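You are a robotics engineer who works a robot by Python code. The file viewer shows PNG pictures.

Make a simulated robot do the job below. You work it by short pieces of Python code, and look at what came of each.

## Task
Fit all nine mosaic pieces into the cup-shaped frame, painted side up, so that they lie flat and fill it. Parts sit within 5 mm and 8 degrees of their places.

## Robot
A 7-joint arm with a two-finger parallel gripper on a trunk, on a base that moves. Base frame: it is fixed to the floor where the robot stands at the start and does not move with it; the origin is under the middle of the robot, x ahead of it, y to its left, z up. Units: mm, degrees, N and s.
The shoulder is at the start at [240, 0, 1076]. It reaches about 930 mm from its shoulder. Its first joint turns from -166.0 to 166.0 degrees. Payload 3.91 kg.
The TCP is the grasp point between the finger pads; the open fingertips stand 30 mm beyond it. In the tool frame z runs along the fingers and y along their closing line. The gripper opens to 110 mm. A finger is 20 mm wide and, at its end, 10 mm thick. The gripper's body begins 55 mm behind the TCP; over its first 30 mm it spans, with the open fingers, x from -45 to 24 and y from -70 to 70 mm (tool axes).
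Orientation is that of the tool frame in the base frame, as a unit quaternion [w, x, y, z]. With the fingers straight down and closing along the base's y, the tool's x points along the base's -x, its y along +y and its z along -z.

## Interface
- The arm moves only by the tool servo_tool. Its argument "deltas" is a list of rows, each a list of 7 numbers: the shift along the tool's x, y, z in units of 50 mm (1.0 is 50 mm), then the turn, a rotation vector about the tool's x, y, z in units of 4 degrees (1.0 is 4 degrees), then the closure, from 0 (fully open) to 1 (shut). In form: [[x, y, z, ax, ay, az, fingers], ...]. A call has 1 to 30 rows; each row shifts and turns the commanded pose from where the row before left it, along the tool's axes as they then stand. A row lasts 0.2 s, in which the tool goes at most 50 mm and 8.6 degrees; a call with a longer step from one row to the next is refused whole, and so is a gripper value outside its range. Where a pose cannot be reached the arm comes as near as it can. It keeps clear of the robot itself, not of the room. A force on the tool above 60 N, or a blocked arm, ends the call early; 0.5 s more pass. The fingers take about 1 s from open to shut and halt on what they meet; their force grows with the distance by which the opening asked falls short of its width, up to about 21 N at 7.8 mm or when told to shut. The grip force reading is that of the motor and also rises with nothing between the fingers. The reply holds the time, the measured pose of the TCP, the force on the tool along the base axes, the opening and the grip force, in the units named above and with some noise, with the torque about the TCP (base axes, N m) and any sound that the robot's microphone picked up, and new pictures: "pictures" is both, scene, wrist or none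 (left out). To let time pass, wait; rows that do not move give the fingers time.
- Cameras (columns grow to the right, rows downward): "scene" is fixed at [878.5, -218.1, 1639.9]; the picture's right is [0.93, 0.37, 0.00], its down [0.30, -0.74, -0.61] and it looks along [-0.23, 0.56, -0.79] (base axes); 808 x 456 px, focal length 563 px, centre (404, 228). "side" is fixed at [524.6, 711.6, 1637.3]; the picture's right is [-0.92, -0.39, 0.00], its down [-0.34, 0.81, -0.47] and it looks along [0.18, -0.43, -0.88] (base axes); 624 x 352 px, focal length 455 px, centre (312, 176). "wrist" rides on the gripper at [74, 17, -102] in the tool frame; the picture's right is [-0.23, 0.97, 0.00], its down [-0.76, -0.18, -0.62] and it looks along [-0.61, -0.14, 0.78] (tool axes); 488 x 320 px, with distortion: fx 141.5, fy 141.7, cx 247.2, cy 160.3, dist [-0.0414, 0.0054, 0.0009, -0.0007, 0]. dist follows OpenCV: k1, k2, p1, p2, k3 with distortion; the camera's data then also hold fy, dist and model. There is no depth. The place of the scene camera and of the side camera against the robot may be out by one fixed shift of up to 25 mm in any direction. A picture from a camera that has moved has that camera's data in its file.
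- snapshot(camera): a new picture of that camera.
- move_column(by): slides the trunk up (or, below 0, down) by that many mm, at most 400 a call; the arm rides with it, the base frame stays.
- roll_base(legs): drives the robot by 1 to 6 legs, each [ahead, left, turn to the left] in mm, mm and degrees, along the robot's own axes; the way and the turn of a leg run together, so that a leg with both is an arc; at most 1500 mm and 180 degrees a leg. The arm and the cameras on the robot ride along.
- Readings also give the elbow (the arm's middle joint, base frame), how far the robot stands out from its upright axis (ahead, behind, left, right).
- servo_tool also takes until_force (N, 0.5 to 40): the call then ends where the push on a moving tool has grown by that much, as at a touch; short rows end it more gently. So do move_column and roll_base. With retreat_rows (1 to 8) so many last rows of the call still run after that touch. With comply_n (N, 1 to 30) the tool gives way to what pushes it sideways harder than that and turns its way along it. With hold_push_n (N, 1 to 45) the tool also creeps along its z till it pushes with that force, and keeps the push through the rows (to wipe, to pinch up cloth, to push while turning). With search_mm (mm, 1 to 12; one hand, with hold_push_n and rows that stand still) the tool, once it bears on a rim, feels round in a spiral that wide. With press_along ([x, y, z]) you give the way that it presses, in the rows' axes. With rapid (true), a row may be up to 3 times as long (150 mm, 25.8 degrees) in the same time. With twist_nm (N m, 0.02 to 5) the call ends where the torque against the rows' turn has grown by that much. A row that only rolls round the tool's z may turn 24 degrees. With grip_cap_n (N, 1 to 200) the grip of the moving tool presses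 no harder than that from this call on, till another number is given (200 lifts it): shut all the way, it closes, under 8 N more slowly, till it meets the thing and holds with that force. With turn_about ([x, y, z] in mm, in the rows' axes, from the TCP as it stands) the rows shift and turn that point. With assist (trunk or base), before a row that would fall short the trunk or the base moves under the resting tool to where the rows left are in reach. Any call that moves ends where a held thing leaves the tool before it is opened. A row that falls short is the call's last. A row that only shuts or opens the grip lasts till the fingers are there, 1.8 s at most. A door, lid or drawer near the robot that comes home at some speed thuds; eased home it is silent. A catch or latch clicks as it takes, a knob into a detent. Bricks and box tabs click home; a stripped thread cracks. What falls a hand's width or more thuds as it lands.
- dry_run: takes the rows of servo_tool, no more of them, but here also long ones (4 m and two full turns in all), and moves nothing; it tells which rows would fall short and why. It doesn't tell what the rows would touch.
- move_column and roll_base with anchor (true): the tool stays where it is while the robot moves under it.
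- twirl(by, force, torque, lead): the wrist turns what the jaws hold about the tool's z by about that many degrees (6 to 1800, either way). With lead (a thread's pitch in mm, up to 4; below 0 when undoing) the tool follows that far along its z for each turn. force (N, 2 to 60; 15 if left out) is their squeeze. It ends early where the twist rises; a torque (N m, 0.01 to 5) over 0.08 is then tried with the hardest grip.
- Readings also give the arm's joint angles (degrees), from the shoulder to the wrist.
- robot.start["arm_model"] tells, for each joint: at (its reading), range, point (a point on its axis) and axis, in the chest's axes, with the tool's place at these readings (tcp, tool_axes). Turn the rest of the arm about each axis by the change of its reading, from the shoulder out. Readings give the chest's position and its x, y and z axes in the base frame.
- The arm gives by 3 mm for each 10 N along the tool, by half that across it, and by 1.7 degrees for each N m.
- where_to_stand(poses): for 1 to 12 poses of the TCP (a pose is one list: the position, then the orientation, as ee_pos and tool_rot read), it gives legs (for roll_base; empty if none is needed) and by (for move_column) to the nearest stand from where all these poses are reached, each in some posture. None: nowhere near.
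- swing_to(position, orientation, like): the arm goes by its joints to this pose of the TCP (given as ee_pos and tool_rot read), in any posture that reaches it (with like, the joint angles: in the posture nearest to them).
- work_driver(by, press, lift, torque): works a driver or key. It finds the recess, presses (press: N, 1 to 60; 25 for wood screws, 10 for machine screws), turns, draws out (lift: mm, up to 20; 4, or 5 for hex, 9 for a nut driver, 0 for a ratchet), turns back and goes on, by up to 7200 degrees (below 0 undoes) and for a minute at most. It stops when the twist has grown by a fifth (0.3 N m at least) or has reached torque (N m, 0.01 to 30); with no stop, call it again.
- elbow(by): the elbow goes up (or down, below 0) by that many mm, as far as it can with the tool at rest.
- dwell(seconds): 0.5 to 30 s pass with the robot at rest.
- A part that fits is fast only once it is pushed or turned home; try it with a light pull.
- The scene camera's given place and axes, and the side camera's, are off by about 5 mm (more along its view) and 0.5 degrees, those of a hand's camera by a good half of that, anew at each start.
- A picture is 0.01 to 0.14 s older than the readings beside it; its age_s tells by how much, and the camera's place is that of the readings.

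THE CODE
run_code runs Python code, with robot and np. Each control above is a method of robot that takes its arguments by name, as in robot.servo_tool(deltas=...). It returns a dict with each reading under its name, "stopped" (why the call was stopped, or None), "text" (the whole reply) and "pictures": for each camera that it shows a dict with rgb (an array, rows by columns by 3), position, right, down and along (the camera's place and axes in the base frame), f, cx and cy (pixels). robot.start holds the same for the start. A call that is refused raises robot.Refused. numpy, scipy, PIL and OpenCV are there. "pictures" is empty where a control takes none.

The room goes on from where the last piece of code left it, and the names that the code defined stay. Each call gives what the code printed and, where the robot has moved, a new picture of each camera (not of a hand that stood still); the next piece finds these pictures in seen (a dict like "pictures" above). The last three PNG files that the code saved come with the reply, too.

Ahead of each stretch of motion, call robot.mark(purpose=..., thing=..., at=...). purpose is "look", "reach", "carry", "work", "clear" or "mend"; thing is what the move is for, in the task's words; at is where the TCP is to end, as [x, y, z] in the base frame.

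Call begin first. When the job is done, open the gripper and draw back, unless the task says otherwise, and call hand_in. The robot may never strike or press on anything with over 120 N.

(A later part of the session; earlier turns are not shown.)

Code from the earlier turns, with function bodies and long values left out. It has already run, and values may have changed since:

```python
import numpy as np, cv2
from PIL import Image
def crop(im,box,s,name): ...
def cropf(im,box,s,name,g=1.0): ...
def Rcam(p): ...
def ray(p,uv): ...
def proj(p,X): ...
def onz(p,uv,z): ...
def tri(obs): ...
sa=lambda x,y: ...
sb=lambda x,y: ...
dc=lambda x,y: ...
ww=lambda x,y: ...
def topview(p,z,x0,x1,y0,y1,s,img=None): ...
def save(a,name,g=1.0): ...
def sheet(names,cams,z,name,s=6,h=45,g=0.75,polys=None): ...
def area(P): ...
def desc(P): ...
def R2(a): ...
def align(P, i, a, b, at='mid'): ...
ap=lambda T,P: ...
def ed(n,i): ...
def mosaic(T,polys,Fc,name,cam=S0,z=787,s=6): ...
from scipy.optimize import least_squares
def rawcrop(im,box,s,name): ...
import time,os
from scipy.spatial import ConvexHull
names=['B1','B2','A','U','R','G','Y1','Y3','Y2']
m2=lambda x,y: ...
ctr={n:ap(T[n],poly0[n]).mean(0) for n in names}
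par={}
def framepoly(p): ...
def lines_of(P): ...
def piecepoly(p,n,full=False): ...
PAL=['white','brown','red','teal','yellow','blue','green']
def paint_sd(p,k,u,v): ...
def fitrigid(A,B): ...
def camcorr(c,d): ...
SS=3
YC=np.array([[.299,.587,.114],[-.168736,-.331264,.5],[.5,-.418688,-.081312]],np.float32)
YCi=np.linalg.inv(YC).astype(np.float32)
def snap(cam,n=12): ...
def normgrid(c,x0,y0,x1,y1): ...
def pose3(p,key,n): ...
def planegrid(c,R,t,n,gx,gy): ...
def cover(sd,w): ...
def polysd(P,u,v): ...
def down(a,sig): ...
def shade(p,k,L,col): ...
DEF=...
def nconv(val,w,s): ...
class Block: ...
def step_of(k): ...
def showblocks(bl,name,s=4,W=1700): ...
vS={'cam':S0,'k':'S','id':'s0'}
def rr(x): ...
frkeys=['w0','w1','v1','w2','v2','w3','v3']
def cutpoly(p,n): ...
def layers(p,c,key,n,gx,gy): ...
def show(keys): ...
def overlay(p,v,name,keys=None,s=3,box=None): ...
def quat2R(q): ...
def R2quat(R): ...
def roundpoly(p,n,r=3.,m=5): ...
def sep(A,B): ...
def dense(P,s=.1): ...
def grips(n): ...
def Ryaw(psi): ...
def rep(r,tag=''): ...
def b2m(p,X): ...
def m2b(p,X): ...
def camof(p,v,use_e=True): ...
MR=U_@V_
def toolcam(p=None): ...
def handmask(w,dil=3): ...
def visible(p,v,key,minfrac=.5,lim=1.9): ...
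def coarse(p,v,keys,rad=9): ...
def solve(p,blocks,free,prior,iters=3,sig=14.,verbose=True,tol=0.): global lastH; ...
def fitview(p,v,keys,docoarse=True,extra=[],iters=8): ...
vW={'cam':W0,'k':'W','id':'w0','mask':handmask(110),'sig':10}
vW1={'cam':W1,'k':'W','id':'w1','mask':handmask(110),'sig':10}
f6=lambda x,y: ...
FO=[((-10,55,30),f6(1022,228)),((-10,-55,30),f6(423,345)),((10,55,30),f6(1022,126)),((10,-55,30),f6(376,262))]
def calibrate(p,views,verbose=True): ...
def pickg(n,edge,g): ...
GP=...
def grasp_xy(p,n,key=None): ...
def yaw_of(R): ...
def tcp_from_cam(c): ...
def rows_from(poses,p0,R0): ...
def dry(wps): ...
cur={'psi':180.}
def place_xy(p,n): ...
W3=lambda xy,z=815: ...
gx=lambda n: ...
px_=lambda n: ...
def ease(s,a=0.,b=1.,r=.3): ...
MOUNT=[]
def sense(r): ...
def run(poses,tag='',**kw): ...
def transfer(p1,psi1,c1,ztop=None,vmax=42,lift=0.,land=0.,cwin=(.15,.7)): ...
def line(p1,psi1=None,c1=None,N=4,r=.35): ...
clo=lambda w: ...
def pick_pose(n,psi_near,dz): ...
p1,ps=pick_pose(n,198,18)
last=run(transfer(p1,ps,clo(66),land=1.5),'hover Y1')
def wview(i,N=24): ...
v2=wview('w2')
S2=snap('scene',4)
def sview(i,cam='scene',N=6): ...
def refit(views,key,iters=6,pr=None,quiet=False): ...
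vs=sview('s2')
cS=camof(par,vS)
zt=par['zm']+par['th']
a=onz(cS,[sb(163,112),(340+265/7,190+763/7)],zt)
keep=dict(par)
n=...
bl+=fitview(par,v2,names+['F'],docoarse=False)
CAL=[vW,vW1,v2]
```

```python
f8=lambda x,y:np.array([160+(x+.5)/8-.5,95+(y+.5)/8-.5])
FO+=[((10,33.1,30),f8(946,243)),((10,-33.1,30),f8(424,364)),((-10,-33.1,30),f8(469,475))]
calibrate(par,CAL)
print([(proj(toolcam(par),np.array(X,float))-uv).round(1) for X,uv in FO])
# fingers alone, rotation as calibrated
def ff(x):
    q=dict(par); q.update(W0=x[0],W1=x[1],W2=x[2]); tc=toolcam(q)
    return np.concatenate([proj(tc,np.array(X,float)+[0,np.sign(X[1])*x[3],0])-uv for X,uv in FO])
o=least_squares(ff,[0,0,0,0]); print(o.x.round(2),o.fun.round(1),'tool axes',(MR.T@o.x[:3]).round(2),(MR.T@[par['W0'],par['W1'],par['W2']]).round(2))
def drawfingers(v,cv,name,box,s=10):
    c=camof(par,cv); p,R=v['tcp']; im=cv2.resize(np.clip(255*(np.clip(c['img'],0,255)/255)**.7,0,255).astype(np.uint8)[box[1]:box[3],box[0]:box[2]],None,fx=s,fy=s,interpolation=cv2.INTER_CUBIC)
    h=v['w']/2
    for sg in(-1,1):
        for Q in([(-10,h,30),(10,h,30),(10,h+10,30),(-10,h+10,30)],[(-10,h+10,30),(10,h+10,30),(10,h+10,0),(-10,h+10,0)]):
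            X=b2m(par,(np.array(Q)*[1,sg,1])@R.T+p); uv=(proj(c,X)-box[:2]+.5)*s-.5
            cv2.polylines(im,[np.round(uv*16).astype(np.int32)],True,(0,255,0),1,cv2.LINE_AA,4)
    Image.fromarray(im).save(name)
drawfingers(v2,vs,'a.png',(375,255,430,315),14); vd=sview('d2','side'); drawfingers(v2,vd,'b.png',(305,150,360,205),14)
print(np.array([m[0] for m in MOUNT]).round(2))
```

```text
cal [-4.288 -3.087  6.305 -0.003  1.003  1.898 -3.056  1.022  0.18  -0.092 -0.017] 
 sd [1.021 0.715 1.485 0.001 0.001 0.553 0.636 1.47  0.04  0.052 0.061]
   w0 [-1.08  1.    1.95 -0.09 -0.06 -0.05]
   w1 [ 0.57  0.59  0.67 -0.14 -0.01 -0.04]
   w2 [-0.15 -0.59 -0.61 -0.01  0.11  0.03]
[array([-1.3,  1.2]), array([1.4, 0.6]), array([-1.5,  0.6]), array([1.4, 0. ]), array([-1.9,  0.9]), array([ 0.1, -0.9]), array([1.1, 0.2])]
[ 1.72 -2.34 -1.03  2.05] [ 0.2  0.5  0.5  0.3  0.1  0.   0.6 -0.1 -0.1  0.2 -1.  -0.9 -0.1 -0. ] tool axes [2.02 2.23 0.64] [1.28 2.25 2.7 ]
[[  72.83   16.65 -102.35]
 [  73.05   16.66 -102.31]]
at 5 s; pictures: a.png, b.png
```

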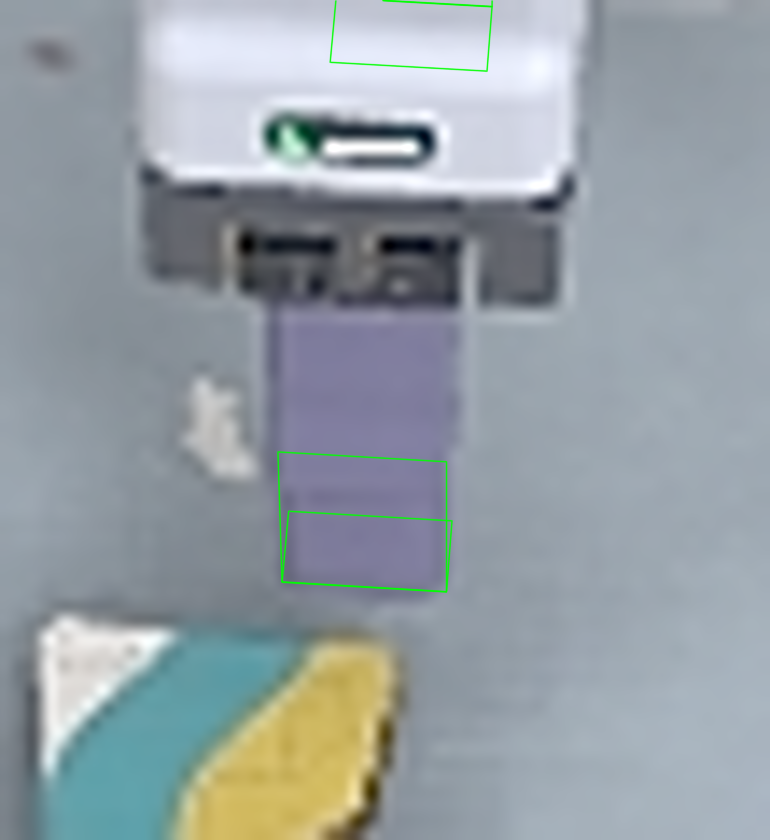

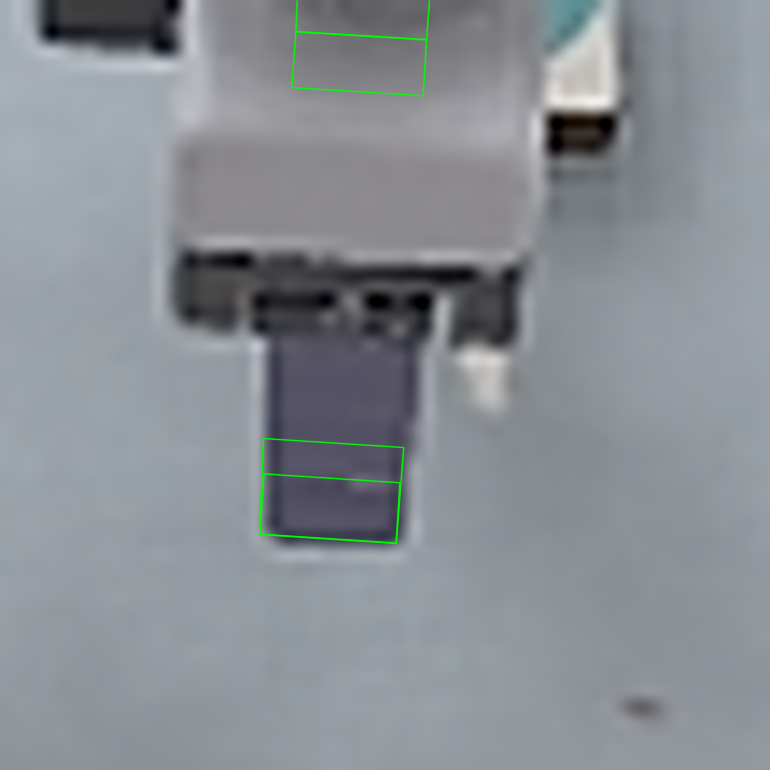

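```python
MP=np.array([72.86,16.74,-102.5])
FO=[((X[0],X[1]+np.sign(X[1])*2.0,X[2]),uv) for X,uv in FO]; FO=FO*3
calibrate(par,CAL); sense(last)
n='Y1'; p1,ps=pick_pose(n,198,9)
robot.mark(purpose='reach',thing='mosaic piece, bottom left (yellow and teal)',at=[float(x) for x in pick_pose(n,198,-6)[0]])
last=run(transfer(p1,ps,clo(66),land=1),'low hover Y1')
def piece_in_tool(n,key,v):
    """grip point and flat normal of the piece in the tool's axes, by the camera pose of view v"""
    c=camof(par,v); tc=toolcam(par); Rt=c['R'].T@Rcam(tc); pt=c['position']-Rt@tc['position']*par['bs']
    R,t=pose3(par,key,n); g=R@np.r_[GP[n]['g']-ctr[n],0]+t; nn=Rt.T@R@np.r_[GP[n]['nn'],0]
    return (Rt.T@(g-pt)).round(2),round((np.degrees(np.arctan2(nn[1],nn[0]))%180)-90,2)
v3=wview('w3'); bl=fitview(par,v3,names+['F']); overlay(par,v3,'a.png'); print(piece_in_tool(n,n,v3))
```

```text
cal [-2.424 -2.81   3.806 -0.003  1.004  1.706 -2.978 -1.795  0.181 -0.088 -0.014] 
 sd [0.741 0.519 1.02  0.001 0.001 0.351 0.395 0.983 0.04  0.05  0.059]
   w0 [-0.98  1.01  1.84 -0.09 -0.06 -0.05]
   w1 [ 0.52  0.38  0.56 -0.14 -0.01 -0.04]
   w2 [-0.15 -0.45 -0.54 -0.    0.11  0.03]
low hover Y1 t 6.4 pos [669.3, 203.8, 822.1] yaw -162.75 zaxis [-0.13  0.1 ] F [-0.4, -0.1, -0.3] w 66.5 gf 0.0 q [72.7, 90.9, -99.7, 141.6, -97.0, 83.2, -128.1] stopped None
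   rows 5 tcp(cam) [668.24 203.61 822.95] yaw 197.18 err [-0.35 -1.02 -0.86] -0.19 tilt [0.11 0.1 ]
  it 7 rms 3.8 max step 0.04
w3 ['A', 'Y1', 'F'] e [ 0.27  5.53 -2.26 -0.04 -0.54  0.  ] sd [0.1  0.06 0.09 0.02 0.02 0.01]
(array([ 2.56, -3.9 , 36.61]), np.float64(-0.18))
at 6 s; pictures: scene, wrist, side, a.png
```

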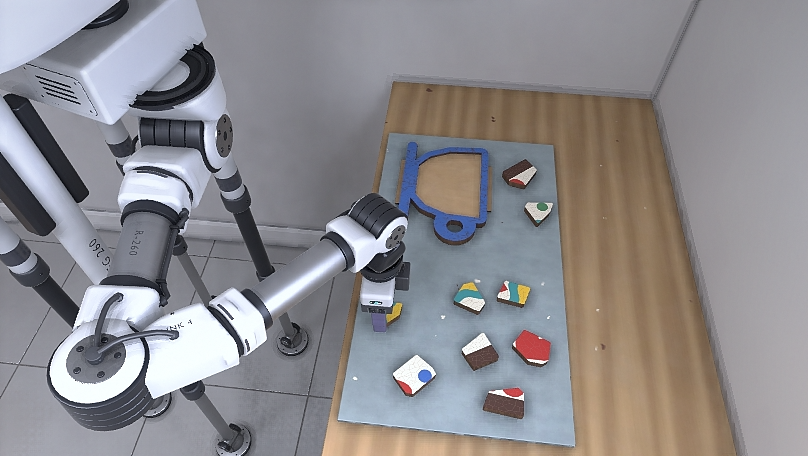

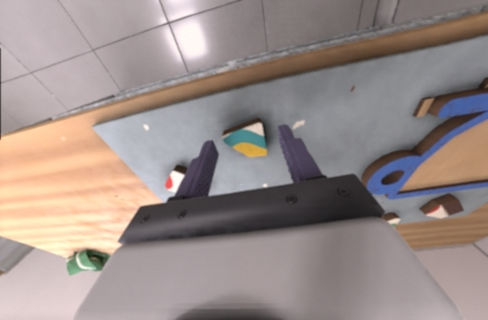

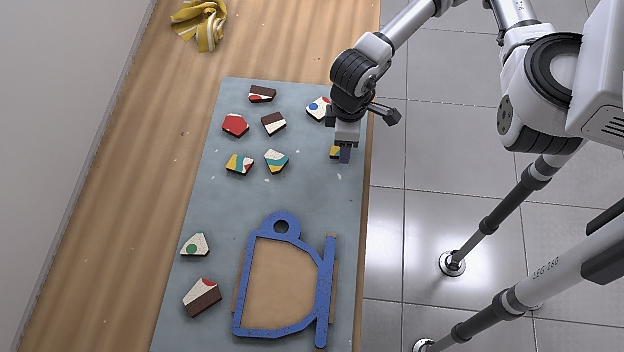

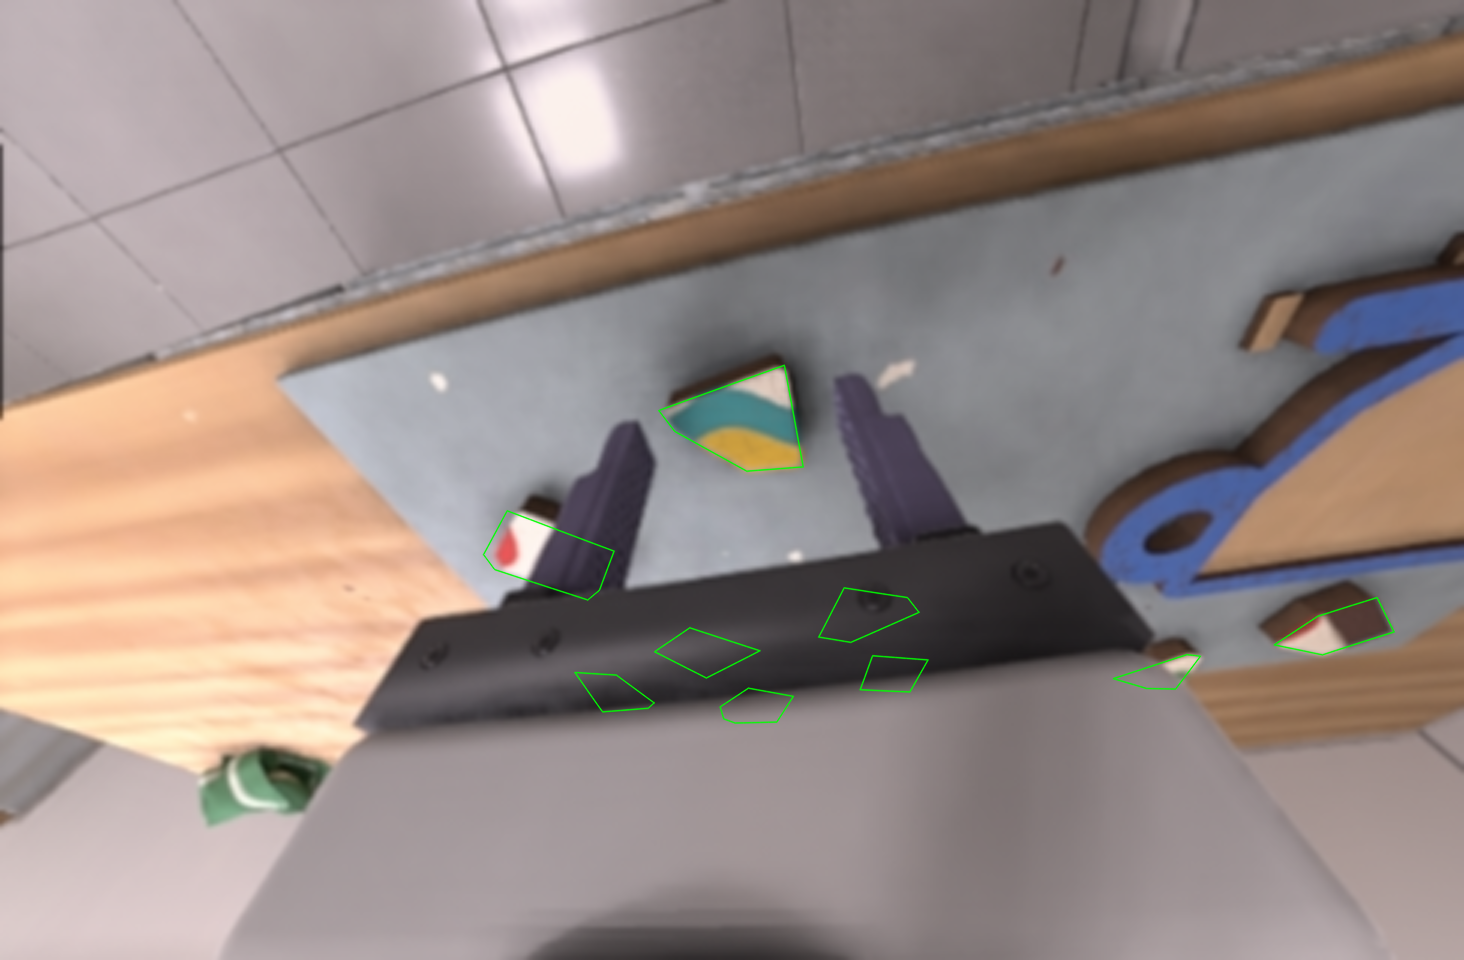

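```python
for i in range(6): par[f'w3e{i}']=0.
v3=wview('w3'); 
bl=refit([v3],'Y1',10)
bl=fitview(par,v3,names+['F'],docoarse=False,extra=['Y1t','Y1x','Y1y']); show(['Y1t','Y1x','Y1y']); print(piece_in_tool(n,n,v3))
showblocks(bl,'a.png',3)
print(v3['cam']['age_s'],v3['cam']['position'],seen['wrist']['position'],v3['cam']['psd'])
```

```text
Y1 moved 0.24 deg -0.78 -5.29 mm rms [4.3]
  it 7 rms 3.76 max step 0.2
w3 ['A', 'Y1', 'F'] e [ 0.38  2.83 -0.57 -0.02 -0.27  0.1 ] sd [0.19 0.26 0.19 0.02 0.04 0.02]
Y1t=1.74 Y1x=673.91 Y1y=198.60
(array([ 1.85, -4.04, 37.93]), np.float64(-0.51))
0.094 [593.5 197.9 925.3] [593.5 197.9 925.3] [0. 0. 0.]
at 6 s; pictures: a.png
```

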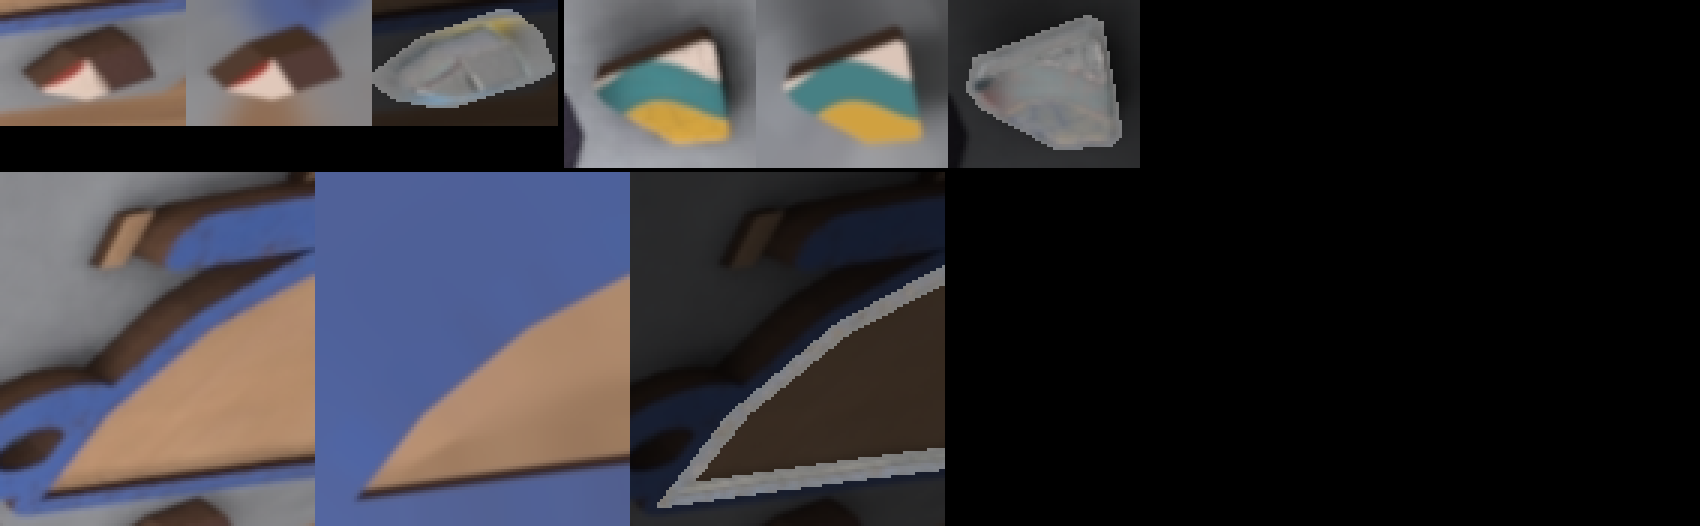

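```python
for i in range(6): par[f'w3e{i}']=0.
refit([v3],'Y1',10)
ek=[f'w3e{i}' for i in range(6)]; pr={k:(0,3 if i<3 else .3) for i,k in enumerate(ek)}
bl=[Block(par,v3,k,mar=7) for k in('U','A','F','Y1')]
solve(par,bl,ek+['Y1t','Y1x','Y1y'],pr,14,verbose=1,tol=.02); show(ek+['Y1t','Y1x','Y1y']); print(piece_in_tool(n,n,v3))
vs3=sview('s3'); vd3=sview('d3','side')
overlay(par,vs3,'a.png',['Y1'],14,(360,285,420,345)); overlay(par,vd3,'b.png',['Y1'],14,(315,125,370,175)); drawfingers(v3,vs3,'c.png',(360,285,420,345),14)
```

```text
Y1 moved -0.15 deg -0.96 -2.91 mm rms [4.3]
  it 13 rms 3.79 max step 0.15
w3e0=-0.17 w3e1=1.34 w3e2=0.45 w3e3=-0.01 w3e4=-0.13 w3e5=0.08 Y1t=1.74 Y1x=673.40 Y1y=197.16
(array([ 1.45, -4.1 , 38.76]), np.float64(-0.4))
at 6 s; pictures: a.png, b.png, c.png
```

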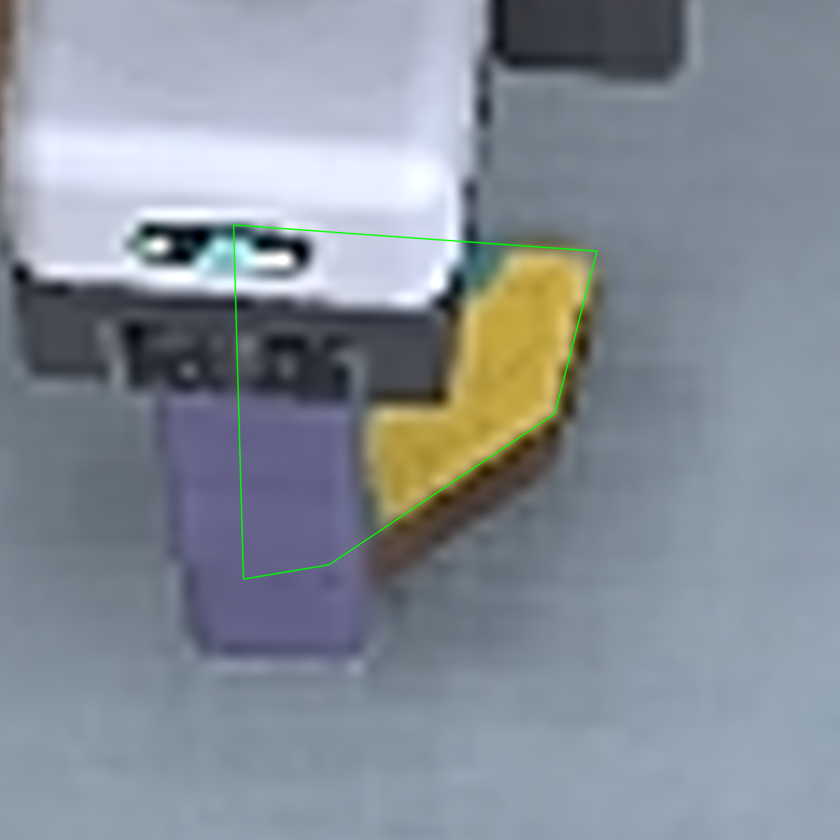

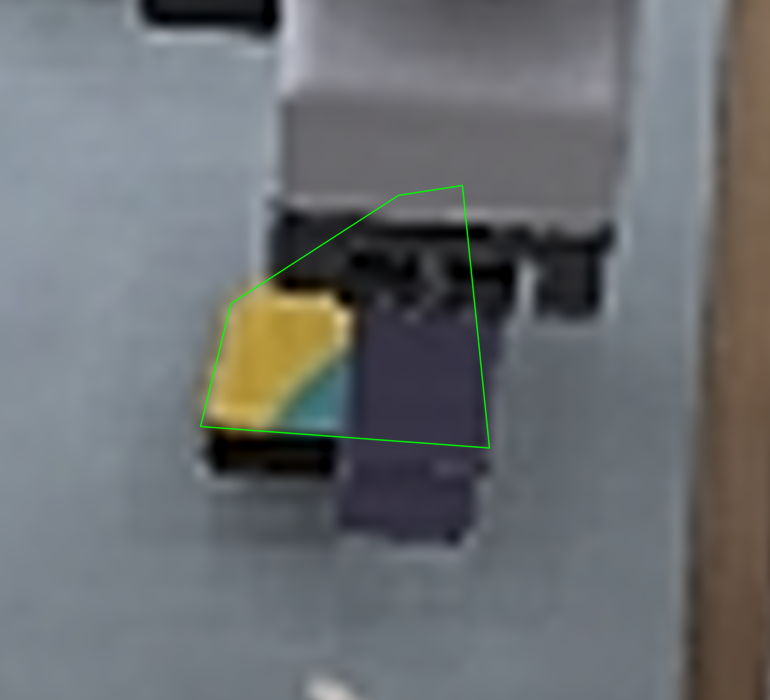

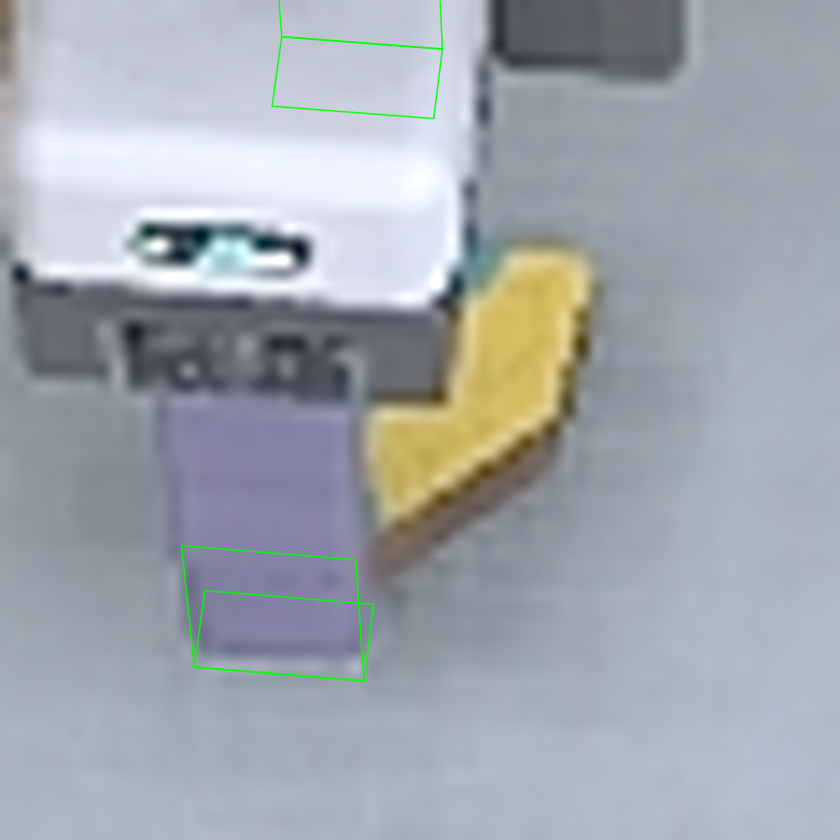

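```python
n='Y1'; p1,ps=pick_pose(n,198,-6)
robot.mark(purpose='reach',thing='mosaic piece, bottom left (yellow and teal)',at=[float(x) for x in p1])
sense(last)
poses=line(p1,ps,clo(62),4); poses+=[(p1,ps,clo(62)),(p1,ps,1.)]
last=run(poses,'grasp Y1')
v4=wview('w4'); v4['mask']=handmask(cur['w']+2,2)
par['Y1x']+=0; bl=refit([v4],'Y1',10); print(piece_in_tool(n,n,v4)); showblocks(bl,'a.png',6); cropf(v4['cam']['img'],(160,95,340,210),8,'b.png',.6)
```

```text
grasp Y1 t 8.7 pos [668.2, 202.1, 809.1] yaw -162.39 zaxis [-0.13  0.1 ] F [0.4, -0.2, 0.2] w 46.5 gf 21.0 q [73.0, 90.2, -102.3, 141.1, -99.4, 82.1, -129.0] stopped None
   rows 6 tcp(cam) [668.54 201.88 809.68] yaw 197.66 err [0.25 1.11 0.82] 0.0 tilt [0.13 0.08]
Y1 moved -0.11 deg 0.97 1.01 mm rms [6.8]
(array([-0.59, -0.31, 24.82]), np.float64(0.11))
at 9 s; pictures: scene, wrist, side, a.png, b.png
```

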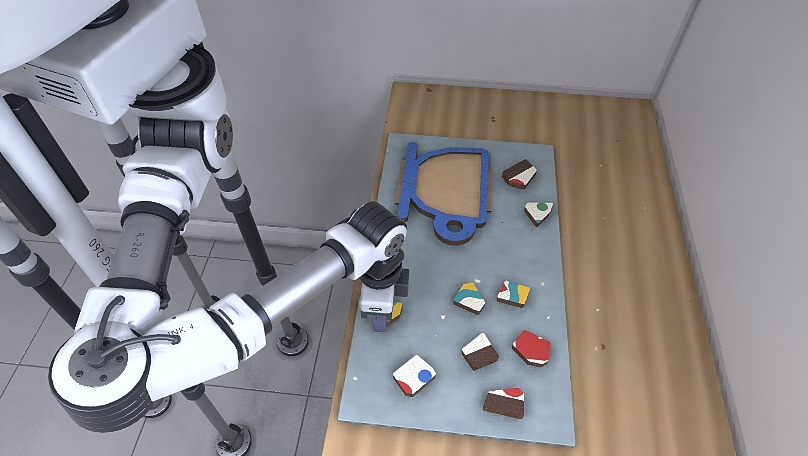

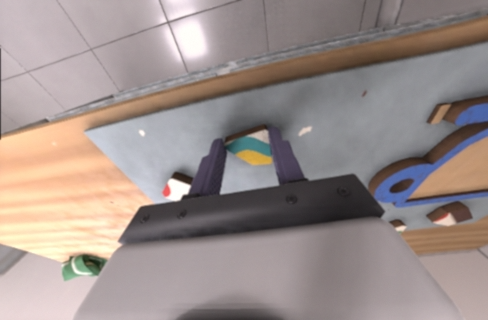

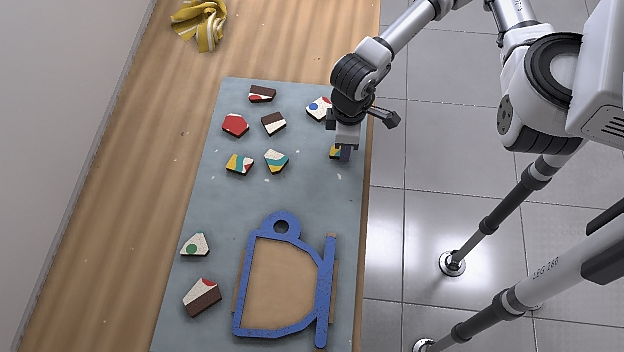

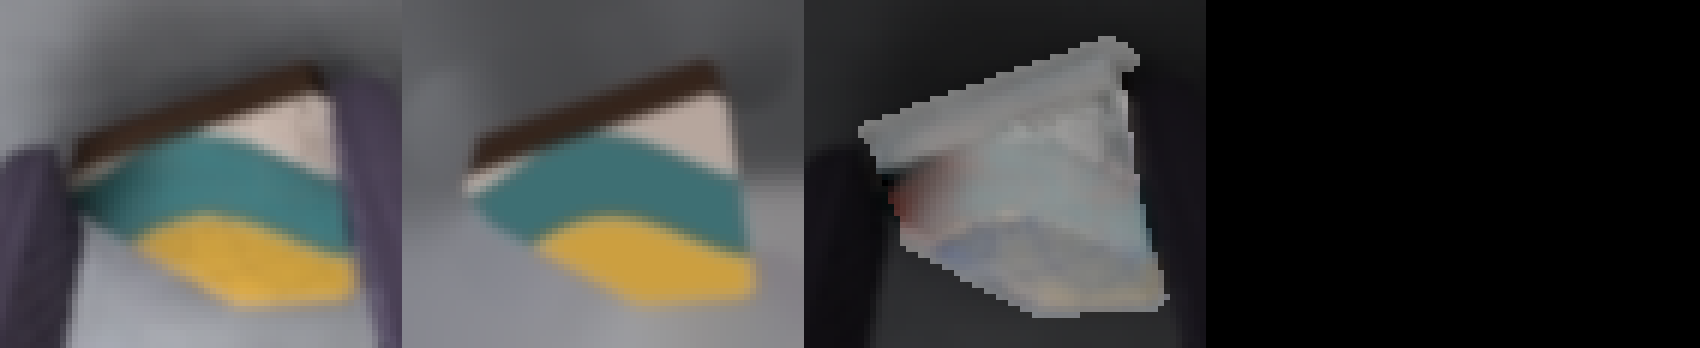

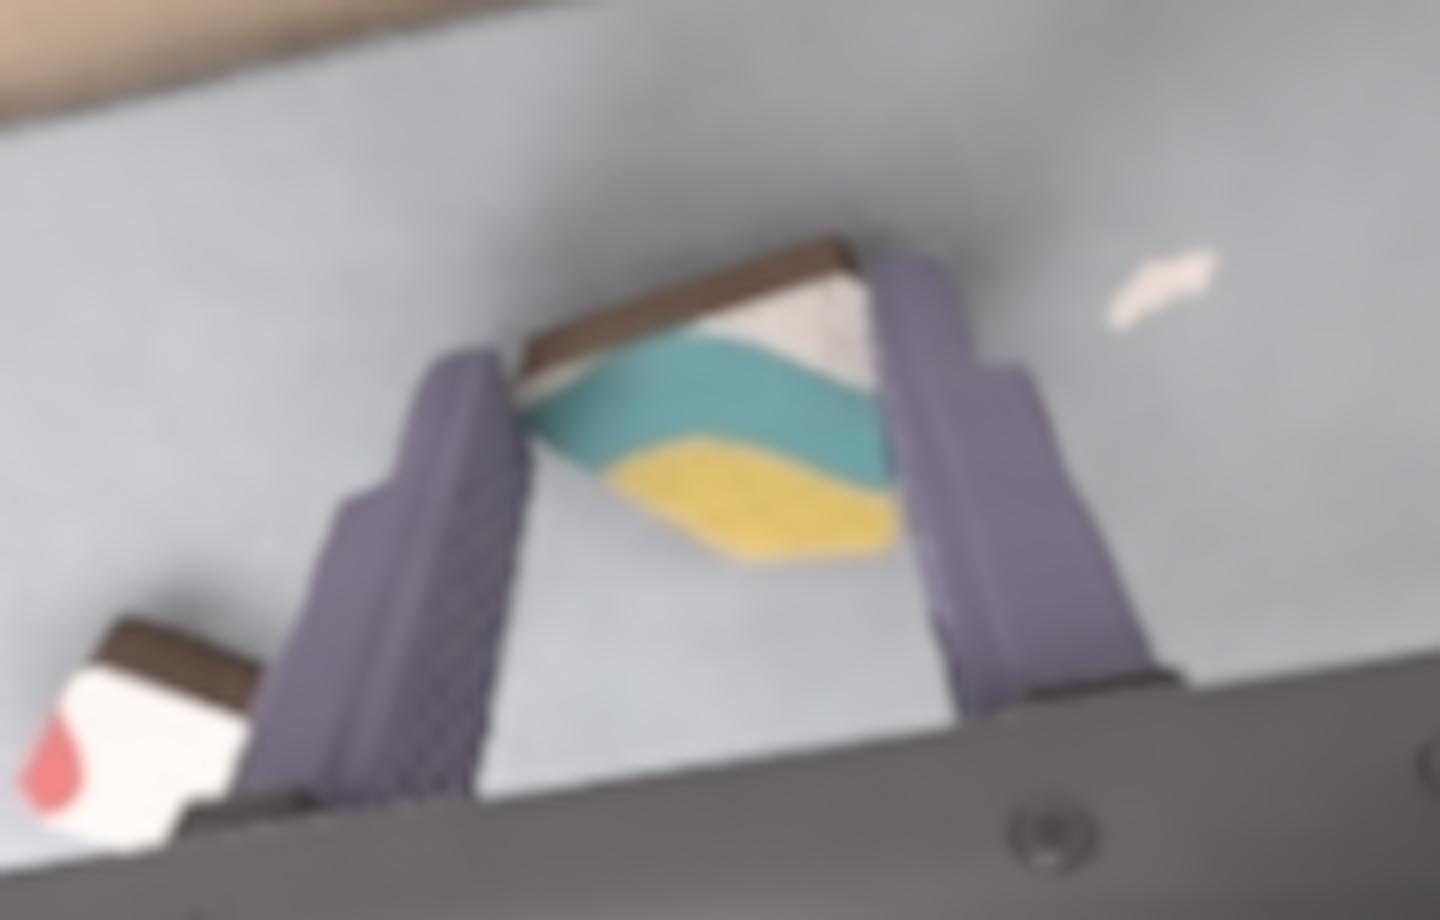

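```python
FL=np.diag([1.,-1,-1])
def heldcam(p):
    tc=toolcam(p); c=dict(tc); c['position']=FL@tc['position']; R=Rcam(tc)@FL; c['right'],c['down'],c['along']=R; c['R']=R; return c
def handmask(w,dil=2):
    m=np.zeros((320*4,488*4),np.uint8); c=toolcam(par)
    cv2.fillPoly(m,[np.array([(0,319),(70,319),(115,240),(135,198),(183,195),(325,175),(370,166),(390,212),(470,319)],np.int32)*4],1)
    for sg in(-1,1):
        for (y0,y1,z0,z1,hw) in((1.,11,30,-5,10.3),(1.,19,1,-50,10.8)):
            X=np.array([(x,sg*(w/2+y),z) for x in(-hw,hw) for y in(y0,y1) for z in(z0,z1)],float)
            uv=(proj(c,X)+.5)*4-.5; cv2.fillConvexPoly(m,cv2.convexHull(np.round(uv*16).astype(np.int32)),1,8,4)
    k=int(dil*4); m=cv2.dilate(m,cv2.getStructuringElement(cv2.MORPH_ELLIPSE,(2*k+1,)*2))
    return m[2::4,2::4]==0
def upper_sil(p,c,key,n,gx,gy):
    R,t=pose3(p,key,n); u,v,C=planegrid(c,R,t,n,gx,gy); i,j=u.shape[0]//2,u.shape[1]//2
    w=np.float32(1.2*max(np.hypot(u[i,j+1]-u[i,j],v[i,j+1]-v[i,j]),np.hypot(u[i+1,j]-u[i,j],v[i+1,j]-v[i,j])))
    Pc=cutpoly(p,n); B=C[:2]+(Pc-C[:2])*C[2]/(C[2]+t[2]-p['zm']-p['rim']); H=np.vstack([Pc,B]); H=H[ConvexHull(H).vertices]
    return cover(polysd(H,u,v).max(0),w)
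class Comp:
    def __init__(s,p,v,keys,mar=8,box=None):
        s.v=v; s.keys=keys; im=v['cam']['img']; Hh,Ww=im.shape[:2]; bx={}
        ok=v.get('mask'); ok=np.ones((Hh,Ww),bool) if ok is None else ok
        for key in keys:
            n=key.rstrip('@#'); c=s.cam(p,key); R,t=pose3(p,key,n); P=dense(framepoly(p) if n=='F' else piecepoly(p,n),5)-ctr[n]
            X=np.vstack([np.c_[P,np.zeros(len(P))],np.c_[P,np.full(len(P),-p['th'] if n!='F' else 0)]])@R.T+t
            cc=(X-c['position'])@c['R'].T; X=X[np.hypot(cc[:,0],cc[:,1])<2.6*cc[:,2]]
            if len(X)==0: continue
            uv=proj(c,X); iu=np.clip(np.round(uv).astype(int),0,[Ww-1,Hh-1]); vis=ok[iu[:,1],iu[:,0]]&(abs(iu-uv).max(1)<1)
            if vis.sum()<4: continue
            if n=='F': uv=uv[vis]
            bx[key]=np.array([max(int(uv[:,0].min())-mar,0),max(int(uv[:,1].min())-mar,0),min(int(uv[:,0].max())+mar+2,Ww),min(int(uv[:,1].max())+mar+2,Hh)])
        s.keys=list(bx); B=np.array(list(bx.values())); s.box=x0,y0,x1,y1=box or (*B[:,:2].min(0),*B[:,2:].max(0))
        s.gx,s.gy=normgrid(v['cam'],x0,y0,x1,y1); s.obs=(im[y0:y1,x0:x1]/255).astype(np.float32); s.ok=ok[y0:y1,x0:x1]
        s.sl={k:(slice(max(b[1]-y0,0)*SS,(b[3]-y0)*SS),slice(max(b[0]-x0,0)*SS,(b[2]-x0)*SS)) for k,b in bx.items()}
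        if 'F' in s.sl: s.sl['F']=(slice(None),slice(None))
        s.cache={}; s.col={}; s.fld={}; s.gain=np.ones(s.obs.shape[:2],np.float32); s.update(p,5)
    def cam(s,p,key): return heldcam(p) if key.endswith('#') else camof(p,s.v)
    def obj(s,p,key):
        n=key.rstrip('@#'); c=s.cam(p,key); R,t=pose3(p,key,n); sig=np.r_[R.ravel(),t,c['position'],c['R'].ravel(),p['dep'],p['th'],p['gi'],p['gw'],p['rim'],p['w0'],p['v3'],p['w1'],p['w2'],p['v1'],p['v2'],p['w3']].tobytes()
        ca=s.cache.setdefault(key,{})
        if sig not in ca:
            sl=s.sl[key]; L,sd,sd2=layers(p,c,key,n,s.gx[sl],s.gy[sl])
            if len(ca)>1: ca.pop(list(ca)[-1])
            ca[sig]=(L,sd,sd2,upper_sil(p,c,key,n,s.gx[sl],s.gy[sl]) if key.endswith('@') else None)
        return ca[sig]
    def cov(s,p):
        out=[]; rem=np.ones(s.gx.shape,np.float32); O={k:s.obj(p,k) for k in s.keys}
        for k in s.keys:
            if k.endswith('#'):
                sl=s.sl[k]; L=O[k][0]
                out+=[(k,nm,sl,a) for nm,a in L.items() if nm!='bg']; rem[sl]*=L['bg']
        free=np.ones_like(rem); ks=[k for k in s.keys if k!='F' and not k.endswith('#')]; C=camof(p,s.v)['position']
        for k in ks:
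            sl=s.sl[k]
            for nm,a in O[k][0].items():
                if nm in PAL: a=np.minimum(a,free[sl]); out.append((k,nm,sl,a*rem[sl])); free[sl]-=a
        for k in sorted(ks,key=lambda k:np.hypot(p[k+'x']-C[0],p[k+'y']-C[1])):
            sl=s.sl[k]; lim=np.maximum(O[k][3],1-O['F'][0]['rimtop'][sl]) if k.endswith('@') and 'F' in O else 1
            for nm,a in O[k][0].items():
                if nm[0]=='s': a=np.minimum(a*lim,free[sl]); out.append((k,nm,sl,a*rem[sl])); free[sl]-=a
        rem*=free; al=(slice(None),slice(None))
        if 'F' in O: out+=[('F',nm,al,a*rem) for nm,a in O['F'][0].items()]
        else: out.append(('F','bg',al,rem))
        return out,O
    def render(s,p,cv):
        k=s.v['k']; g=np.float32(p[k+'gam']); acc=np.zeros(s.gx.shape+(3,),np.float32)
        for key,nm,sl,a in cv:
            if nm in('bg','rimtop'): acc+=a[...,None]*s.fup[nm]
            else:
                c=s.col.setdefault((key,nm),np.array([.22,.17,.15],np.float32))**g
                acc[sl]+=(a*s.gup[sl] if nm in PAL else a)[...,None]*c
        im=np.maximum(down(acc,p[k+'sig']),1e-6)**(1/g)
        if p[k+'shp']!=0: im=im+np.float32(p[k+'shp'])*(im-cv2.GaussianBlur(im,(0,0),p[k+'shs'],borderType=cv2.BORDER_REPLICATE))
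        y=np.clip(im,0,1)@YC.T; y[...,1:]=cv2.GaussianBlur(np.ascontiguousarray(y[...,1:]),(7,7),p[k+'chr'],borderType=cv2.BORDER_REPLICATE)
        return np.minimum(y@YCi.T,1)
    def update(s,p,it=2):
        k=s.v['k']; g=np.float32(p[k+'gam']); s.cache={}; cv,O=s.cov(p); A={}; up=lambda a:cv2.resize(a,None,fx=SS,fy=SS,interpolation=cv2.INTER_LINEAR)
        for key,nm,sl,a in cv:
            f=np.zeros(s.gx.shape,np.float32); f[sl]=a; A[key,nm]=down(f,max(p[k+'sig'],.6)*1.15)
        mg=1.0+1.5*p[k+'sig']; d=np.full(s.obs.shape[:2],99.,np.float32)
        for key in s.keys:
            f=np.full(s.gx.shape,99.,np.float32); sd,sd2=O[key][1:3]
            f[s.sl[key]]=sd if key!='F' else np.maximum(sd,-np.maximum(sd,sd2)); d=np.minimum(d,f[1::3,1::3])
        s.use=s.ok&(d<mg+.6); s.fup={}
        for nm in('bg','rimtop'):
            if ('F',nm) in A:
                w=s.ok&(A['F',nm]>.985)&(d<mg+2.2)
                s.fld[nm]=nconv(s.obs,w.astype(np.float32),2.) if w.sum()>5 else np.full_like(s.obs,.4); s.fup[nm]=up(s.fld[nm]**g)
        for kk,a in A.items():
            if kk not in s.col and kk[1] not in('bg','rimtop'):
                m=(a>.9)&s.ok; s.col[kk]=(np.median(s.obs[m],0) if m.sum()>3 else .8*np.array(DEF.get(kk[1],(60,45,38)))/255).astype(np.float32)
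        flat=sum(((a>.97)&s.ok) for kk,a in A.items() if kk[1] in PAL).astype(np.float32)
        for _ in range(it):
            s.gup=up(s.gain**g); pr=s.render(p,cv); r=(s.obs-pr)*s.use[...,None]
            for kk,a in A.items():
                if kk in s.col:
                    a=a**2*s.use; s.col[kk]=np.clip(s.col[kk]+.8*(a[...,None]*r).sum((0,1))/(a.sum()+2),.03,.42 if kk[1][0]=='s' else 1.15).astype(np.float32)
            if k=='W':
                s.gup=up(s.gain**g); pr=s.render(p,cv)
                s.gain=np.clip(nconv((s.gain*s.obs.sum(2)/np.maximum(pr.sum(2),.05))[...,None].repeat(3,2),flat,2.5)[...,0],.5,1.4)
        s.gup=up(s.gain**g); s.pred=s.render(p,cv)
    def res(s,p): return (((s.render(p,s.cov(p)[0])-s.obs)[s.use]@YC.T)*255).ravel()
    def deps(s):
        k=s.v['k']; return [key+a for key in s.keys for a in('t','x','y','z','rx','ry')]+[f"{s.v['id']}e{i}" for i in range(6)]+[k+a for a in('gam','sig','chr')]+['dep','rim','gi','gw','th']+frkeys
def init_held(n,top=24.):
    key=n+'#'; g=GP[n]; xy,ps=grasp_xy(par,n); flip=round((cur['psi']+np.degrees(par['bt'])-ps)/180)%2
    th=-np.arctan2(g['nn'][1],g['nn'][0])-np.pi/2+np.pi*flip; t=R2(th)@(ctr[n]-g['g'])
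    par.update({key+'t':th,key+'x':t[0],key+'y':t[1],key+'z':-top,key+'rx':0.,key+'ry':0.}); return key
def held_info(n):
    key=n+'#'; R,t=pose3(par,key,n); g=R@np.r_[GP[n]['g']-ctr[n],0]+t; nn=R@np.r_[GP[n]['nn'],0]
    print('  held',n,'grip point',(FL@g).round(2),'skew %.2f'%((np.degrees(np.arctan2(nn[1],nn[0]))%180)-90),'tilt',np.degrees([par[key+'rx'],par[key+'ry']]).round(2))
def showcomp(b,name,s=4):
    r=np.where(b.use[...,None],.5+(b.obs-b.pred)*2,.3*b.obs); f=np.vstack if b.obs.shape[1]>1.3*b.obs.shape[0] else np.hstack
    t=np.clip(f([b.obs**.7,np.clip(b.pred,0,1)**.7,r]),0,1); s=max(min(s,1700//t.shape[1],1500//t.shape[0]),1); Image.fromarray(cv2.resize((t*255).astype(np.uint8),None,fx=s,fy=s,interpolation=cv2.INTER_NEAREST)).save(name)
v4['mask']=handmask(cur['w']); key=init_held('Y1',24.8)
b=Comp(par,v4,[key]); t0=time.time()
solve(par,[b],[key+a for a in 'txy'],{},8,verbose=1,tol=.01); held_info('Y1'); showcomp(b,'a.png',8)
q=dict(par); sd=solve(q,[b],[key+a for a in('t','x','y','z','rx','ry')],{},12,verbose=1,tol=.01); keep=par; par=q; held_info('Y1'); par=keep; print({k:round(float(x),3) for k,x in sd.items()},time.time()-t0)
```

```text
it 3 rms 2.25 max step 0.01
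  held Y1 grip point [-0.54 -0.1  24.8 ] skew -0.86 tilt [0. 0.]
  it 11 rms 2.12 max step 0.09
  held Y1 grip point [ 0.66  0.1  22.63] skew 0.01 tilt [-1.79 -1.34]
{'Y1#t': 0.004, 'Y1#x': 0.149, 'Y1#y': 0.074, 'Y1#z': 0.245, 'Y1#rx': 0.007, 'Y1#ry': 0.003} 1.7439141273498535
at 9 s; pictures: a.png
```

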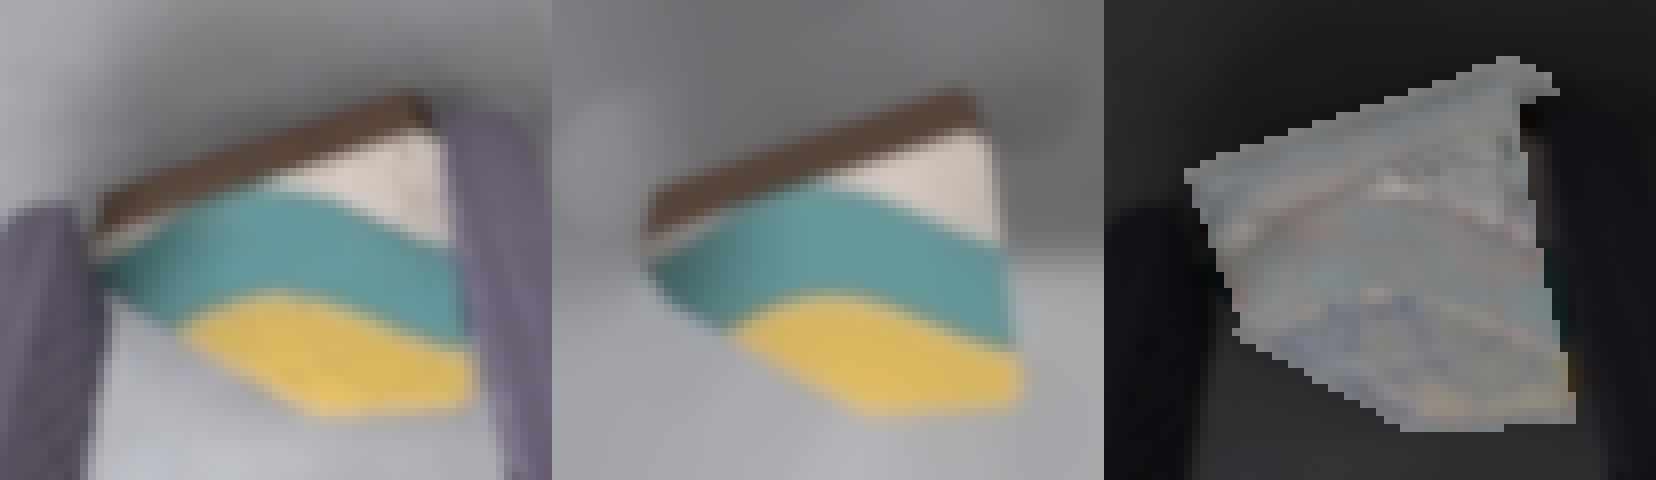

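```python
def sense(r,sync=True):
    c=robot.snapshot(camera='wrist')['pictures']['wrist']; p,R=tcp_from_cam(c)
    cur.update(pm=p,Rm=R,w=r['grip_width'],psim=cur['psi']+(yaw_of(R)-cur['psi']+180)%360-180)
    if sync: cur.update(p=p.copy(),R=R.copy(),psi=cur['psim'])
    Rr=quat2R(r['tool_rot']); MOUNT.append((Rr.T@(c['position']-r['ee_pos']),Rcam(c)@Rr))
def run(poses,tag='',**kw):
    rows=rows_from([(p,Ryaw(a),c) for p,a,c in poses],cur['p'],cur['R'])
    r=robot.servo_tool(deltas=rows,**kw); p,a,c=poses[-1]; cur.update(p=np.array(p,float),psi=a,R=Ryaw(a),c=c); sense(r,sync=r['stopped'] is not None); rep(r,tag)
    print('   rows',len(rows),'tcp(cam)',cur['pm'].round(2),'err',(cur['pm']-p).round(2),round(cur['psim']-a,2),'tilt',np.degrees(cur['Rm'][:2,2]).round(2))
    for l in r['text'].split('\n'):
        if l.split(':')[0] not in('time','ee_pos','tool_rot','force','moment','grip_width','grasp_force','joint angles','elbow','trunk travel left (down, up)','robot x, y, heading','stands out','chest position','chest axes',"joints allow a turn about the tool's z of"): print('   |',l)
    return r
def wview(i,N=24): return {'cam':snap('wrist',N),'k':'W','id':i,'mask':handmask(cur['w']),'sig':10,'tcp':(cur['pm'].copy(),cur['Rm'].copy()),'w':cur['w'],'cmd':(cur['p'].copy(),cur['psi'])}
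zfloor=lambda:par['zm']+par['rim']-par['dep']
def cup2world(n,off):
    """model-world yaw and centre of piece n at its place plus off=(du,dv,deg)"""
    return par['Ft']+np.radians(off[2]),R2(par['Ft'])@(ctr[n]+off[:2]-ctr['F'])+[par['Fx'],par['Fy']]
def world2cup(n,th,xy): return np.r_[R2(par['Ft']).T@(np.array(xy)-[par['Fx'],par['Fy']])+ctr['F']-ctr[n],(np.degrees(th-par['Ft'])+180)%360-180]
def place_pose(n,off,h,psi_near):
    """TCP (base) with the piece's underside h above the frame's floor"""
    k=n+'#'; th,xy=cup2world(n,np.array(off,float)); ps=th-par[k+'t']; p=np.r_[xy-R2(ps)@[par[k+'x'],par[k+'y']],zfloor()+h+par['th']-par[k+'z']]
    ps=np.degrees(ps-par['bt']); return m2b(par,p),ps+360*np.round((psi_near-ps)/360)
n='Y1'; p1,ps=place_pose(n,(2,2,0),11,24); print(p1,ps)
robot.mark(purpose='carry',thing='mosaic piece, bottom left (yellow and teal)',at=[float(x) for x in place_pose(n,(0,0,0),0,24)[0]])
poses=transfer(p1,ps,1.,ztop=862,lift=1.5,land=1.5); poses+=[poses[-1]]
last=run(poses,'carry Y1')
v5=wview('w5'); overlay(par,v5,'a.png',['F'])
```

```text
[627.16925322 560.33718982 828.98918058] 24.94573853666469
carry Y1 t 14.7 pos [626.6, 559.6, 827.4] yaw 25.07 zaxis [-0.34 -0.07] F [0.3, 0.3, -0.3] w 46.5 gf 21.0 q [5.7, 89.3, -96.1, 117.7, -93.0, 85.0, 86.9] stopped None
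   rows 29 tcp(cam) [628.62 559.25 827.82] err [ 1.45 -1.09 -1.17] 0.23 tilt [-0.57 -0.28]
at 15 s; pictures: scene, wrist, side, a.png
```

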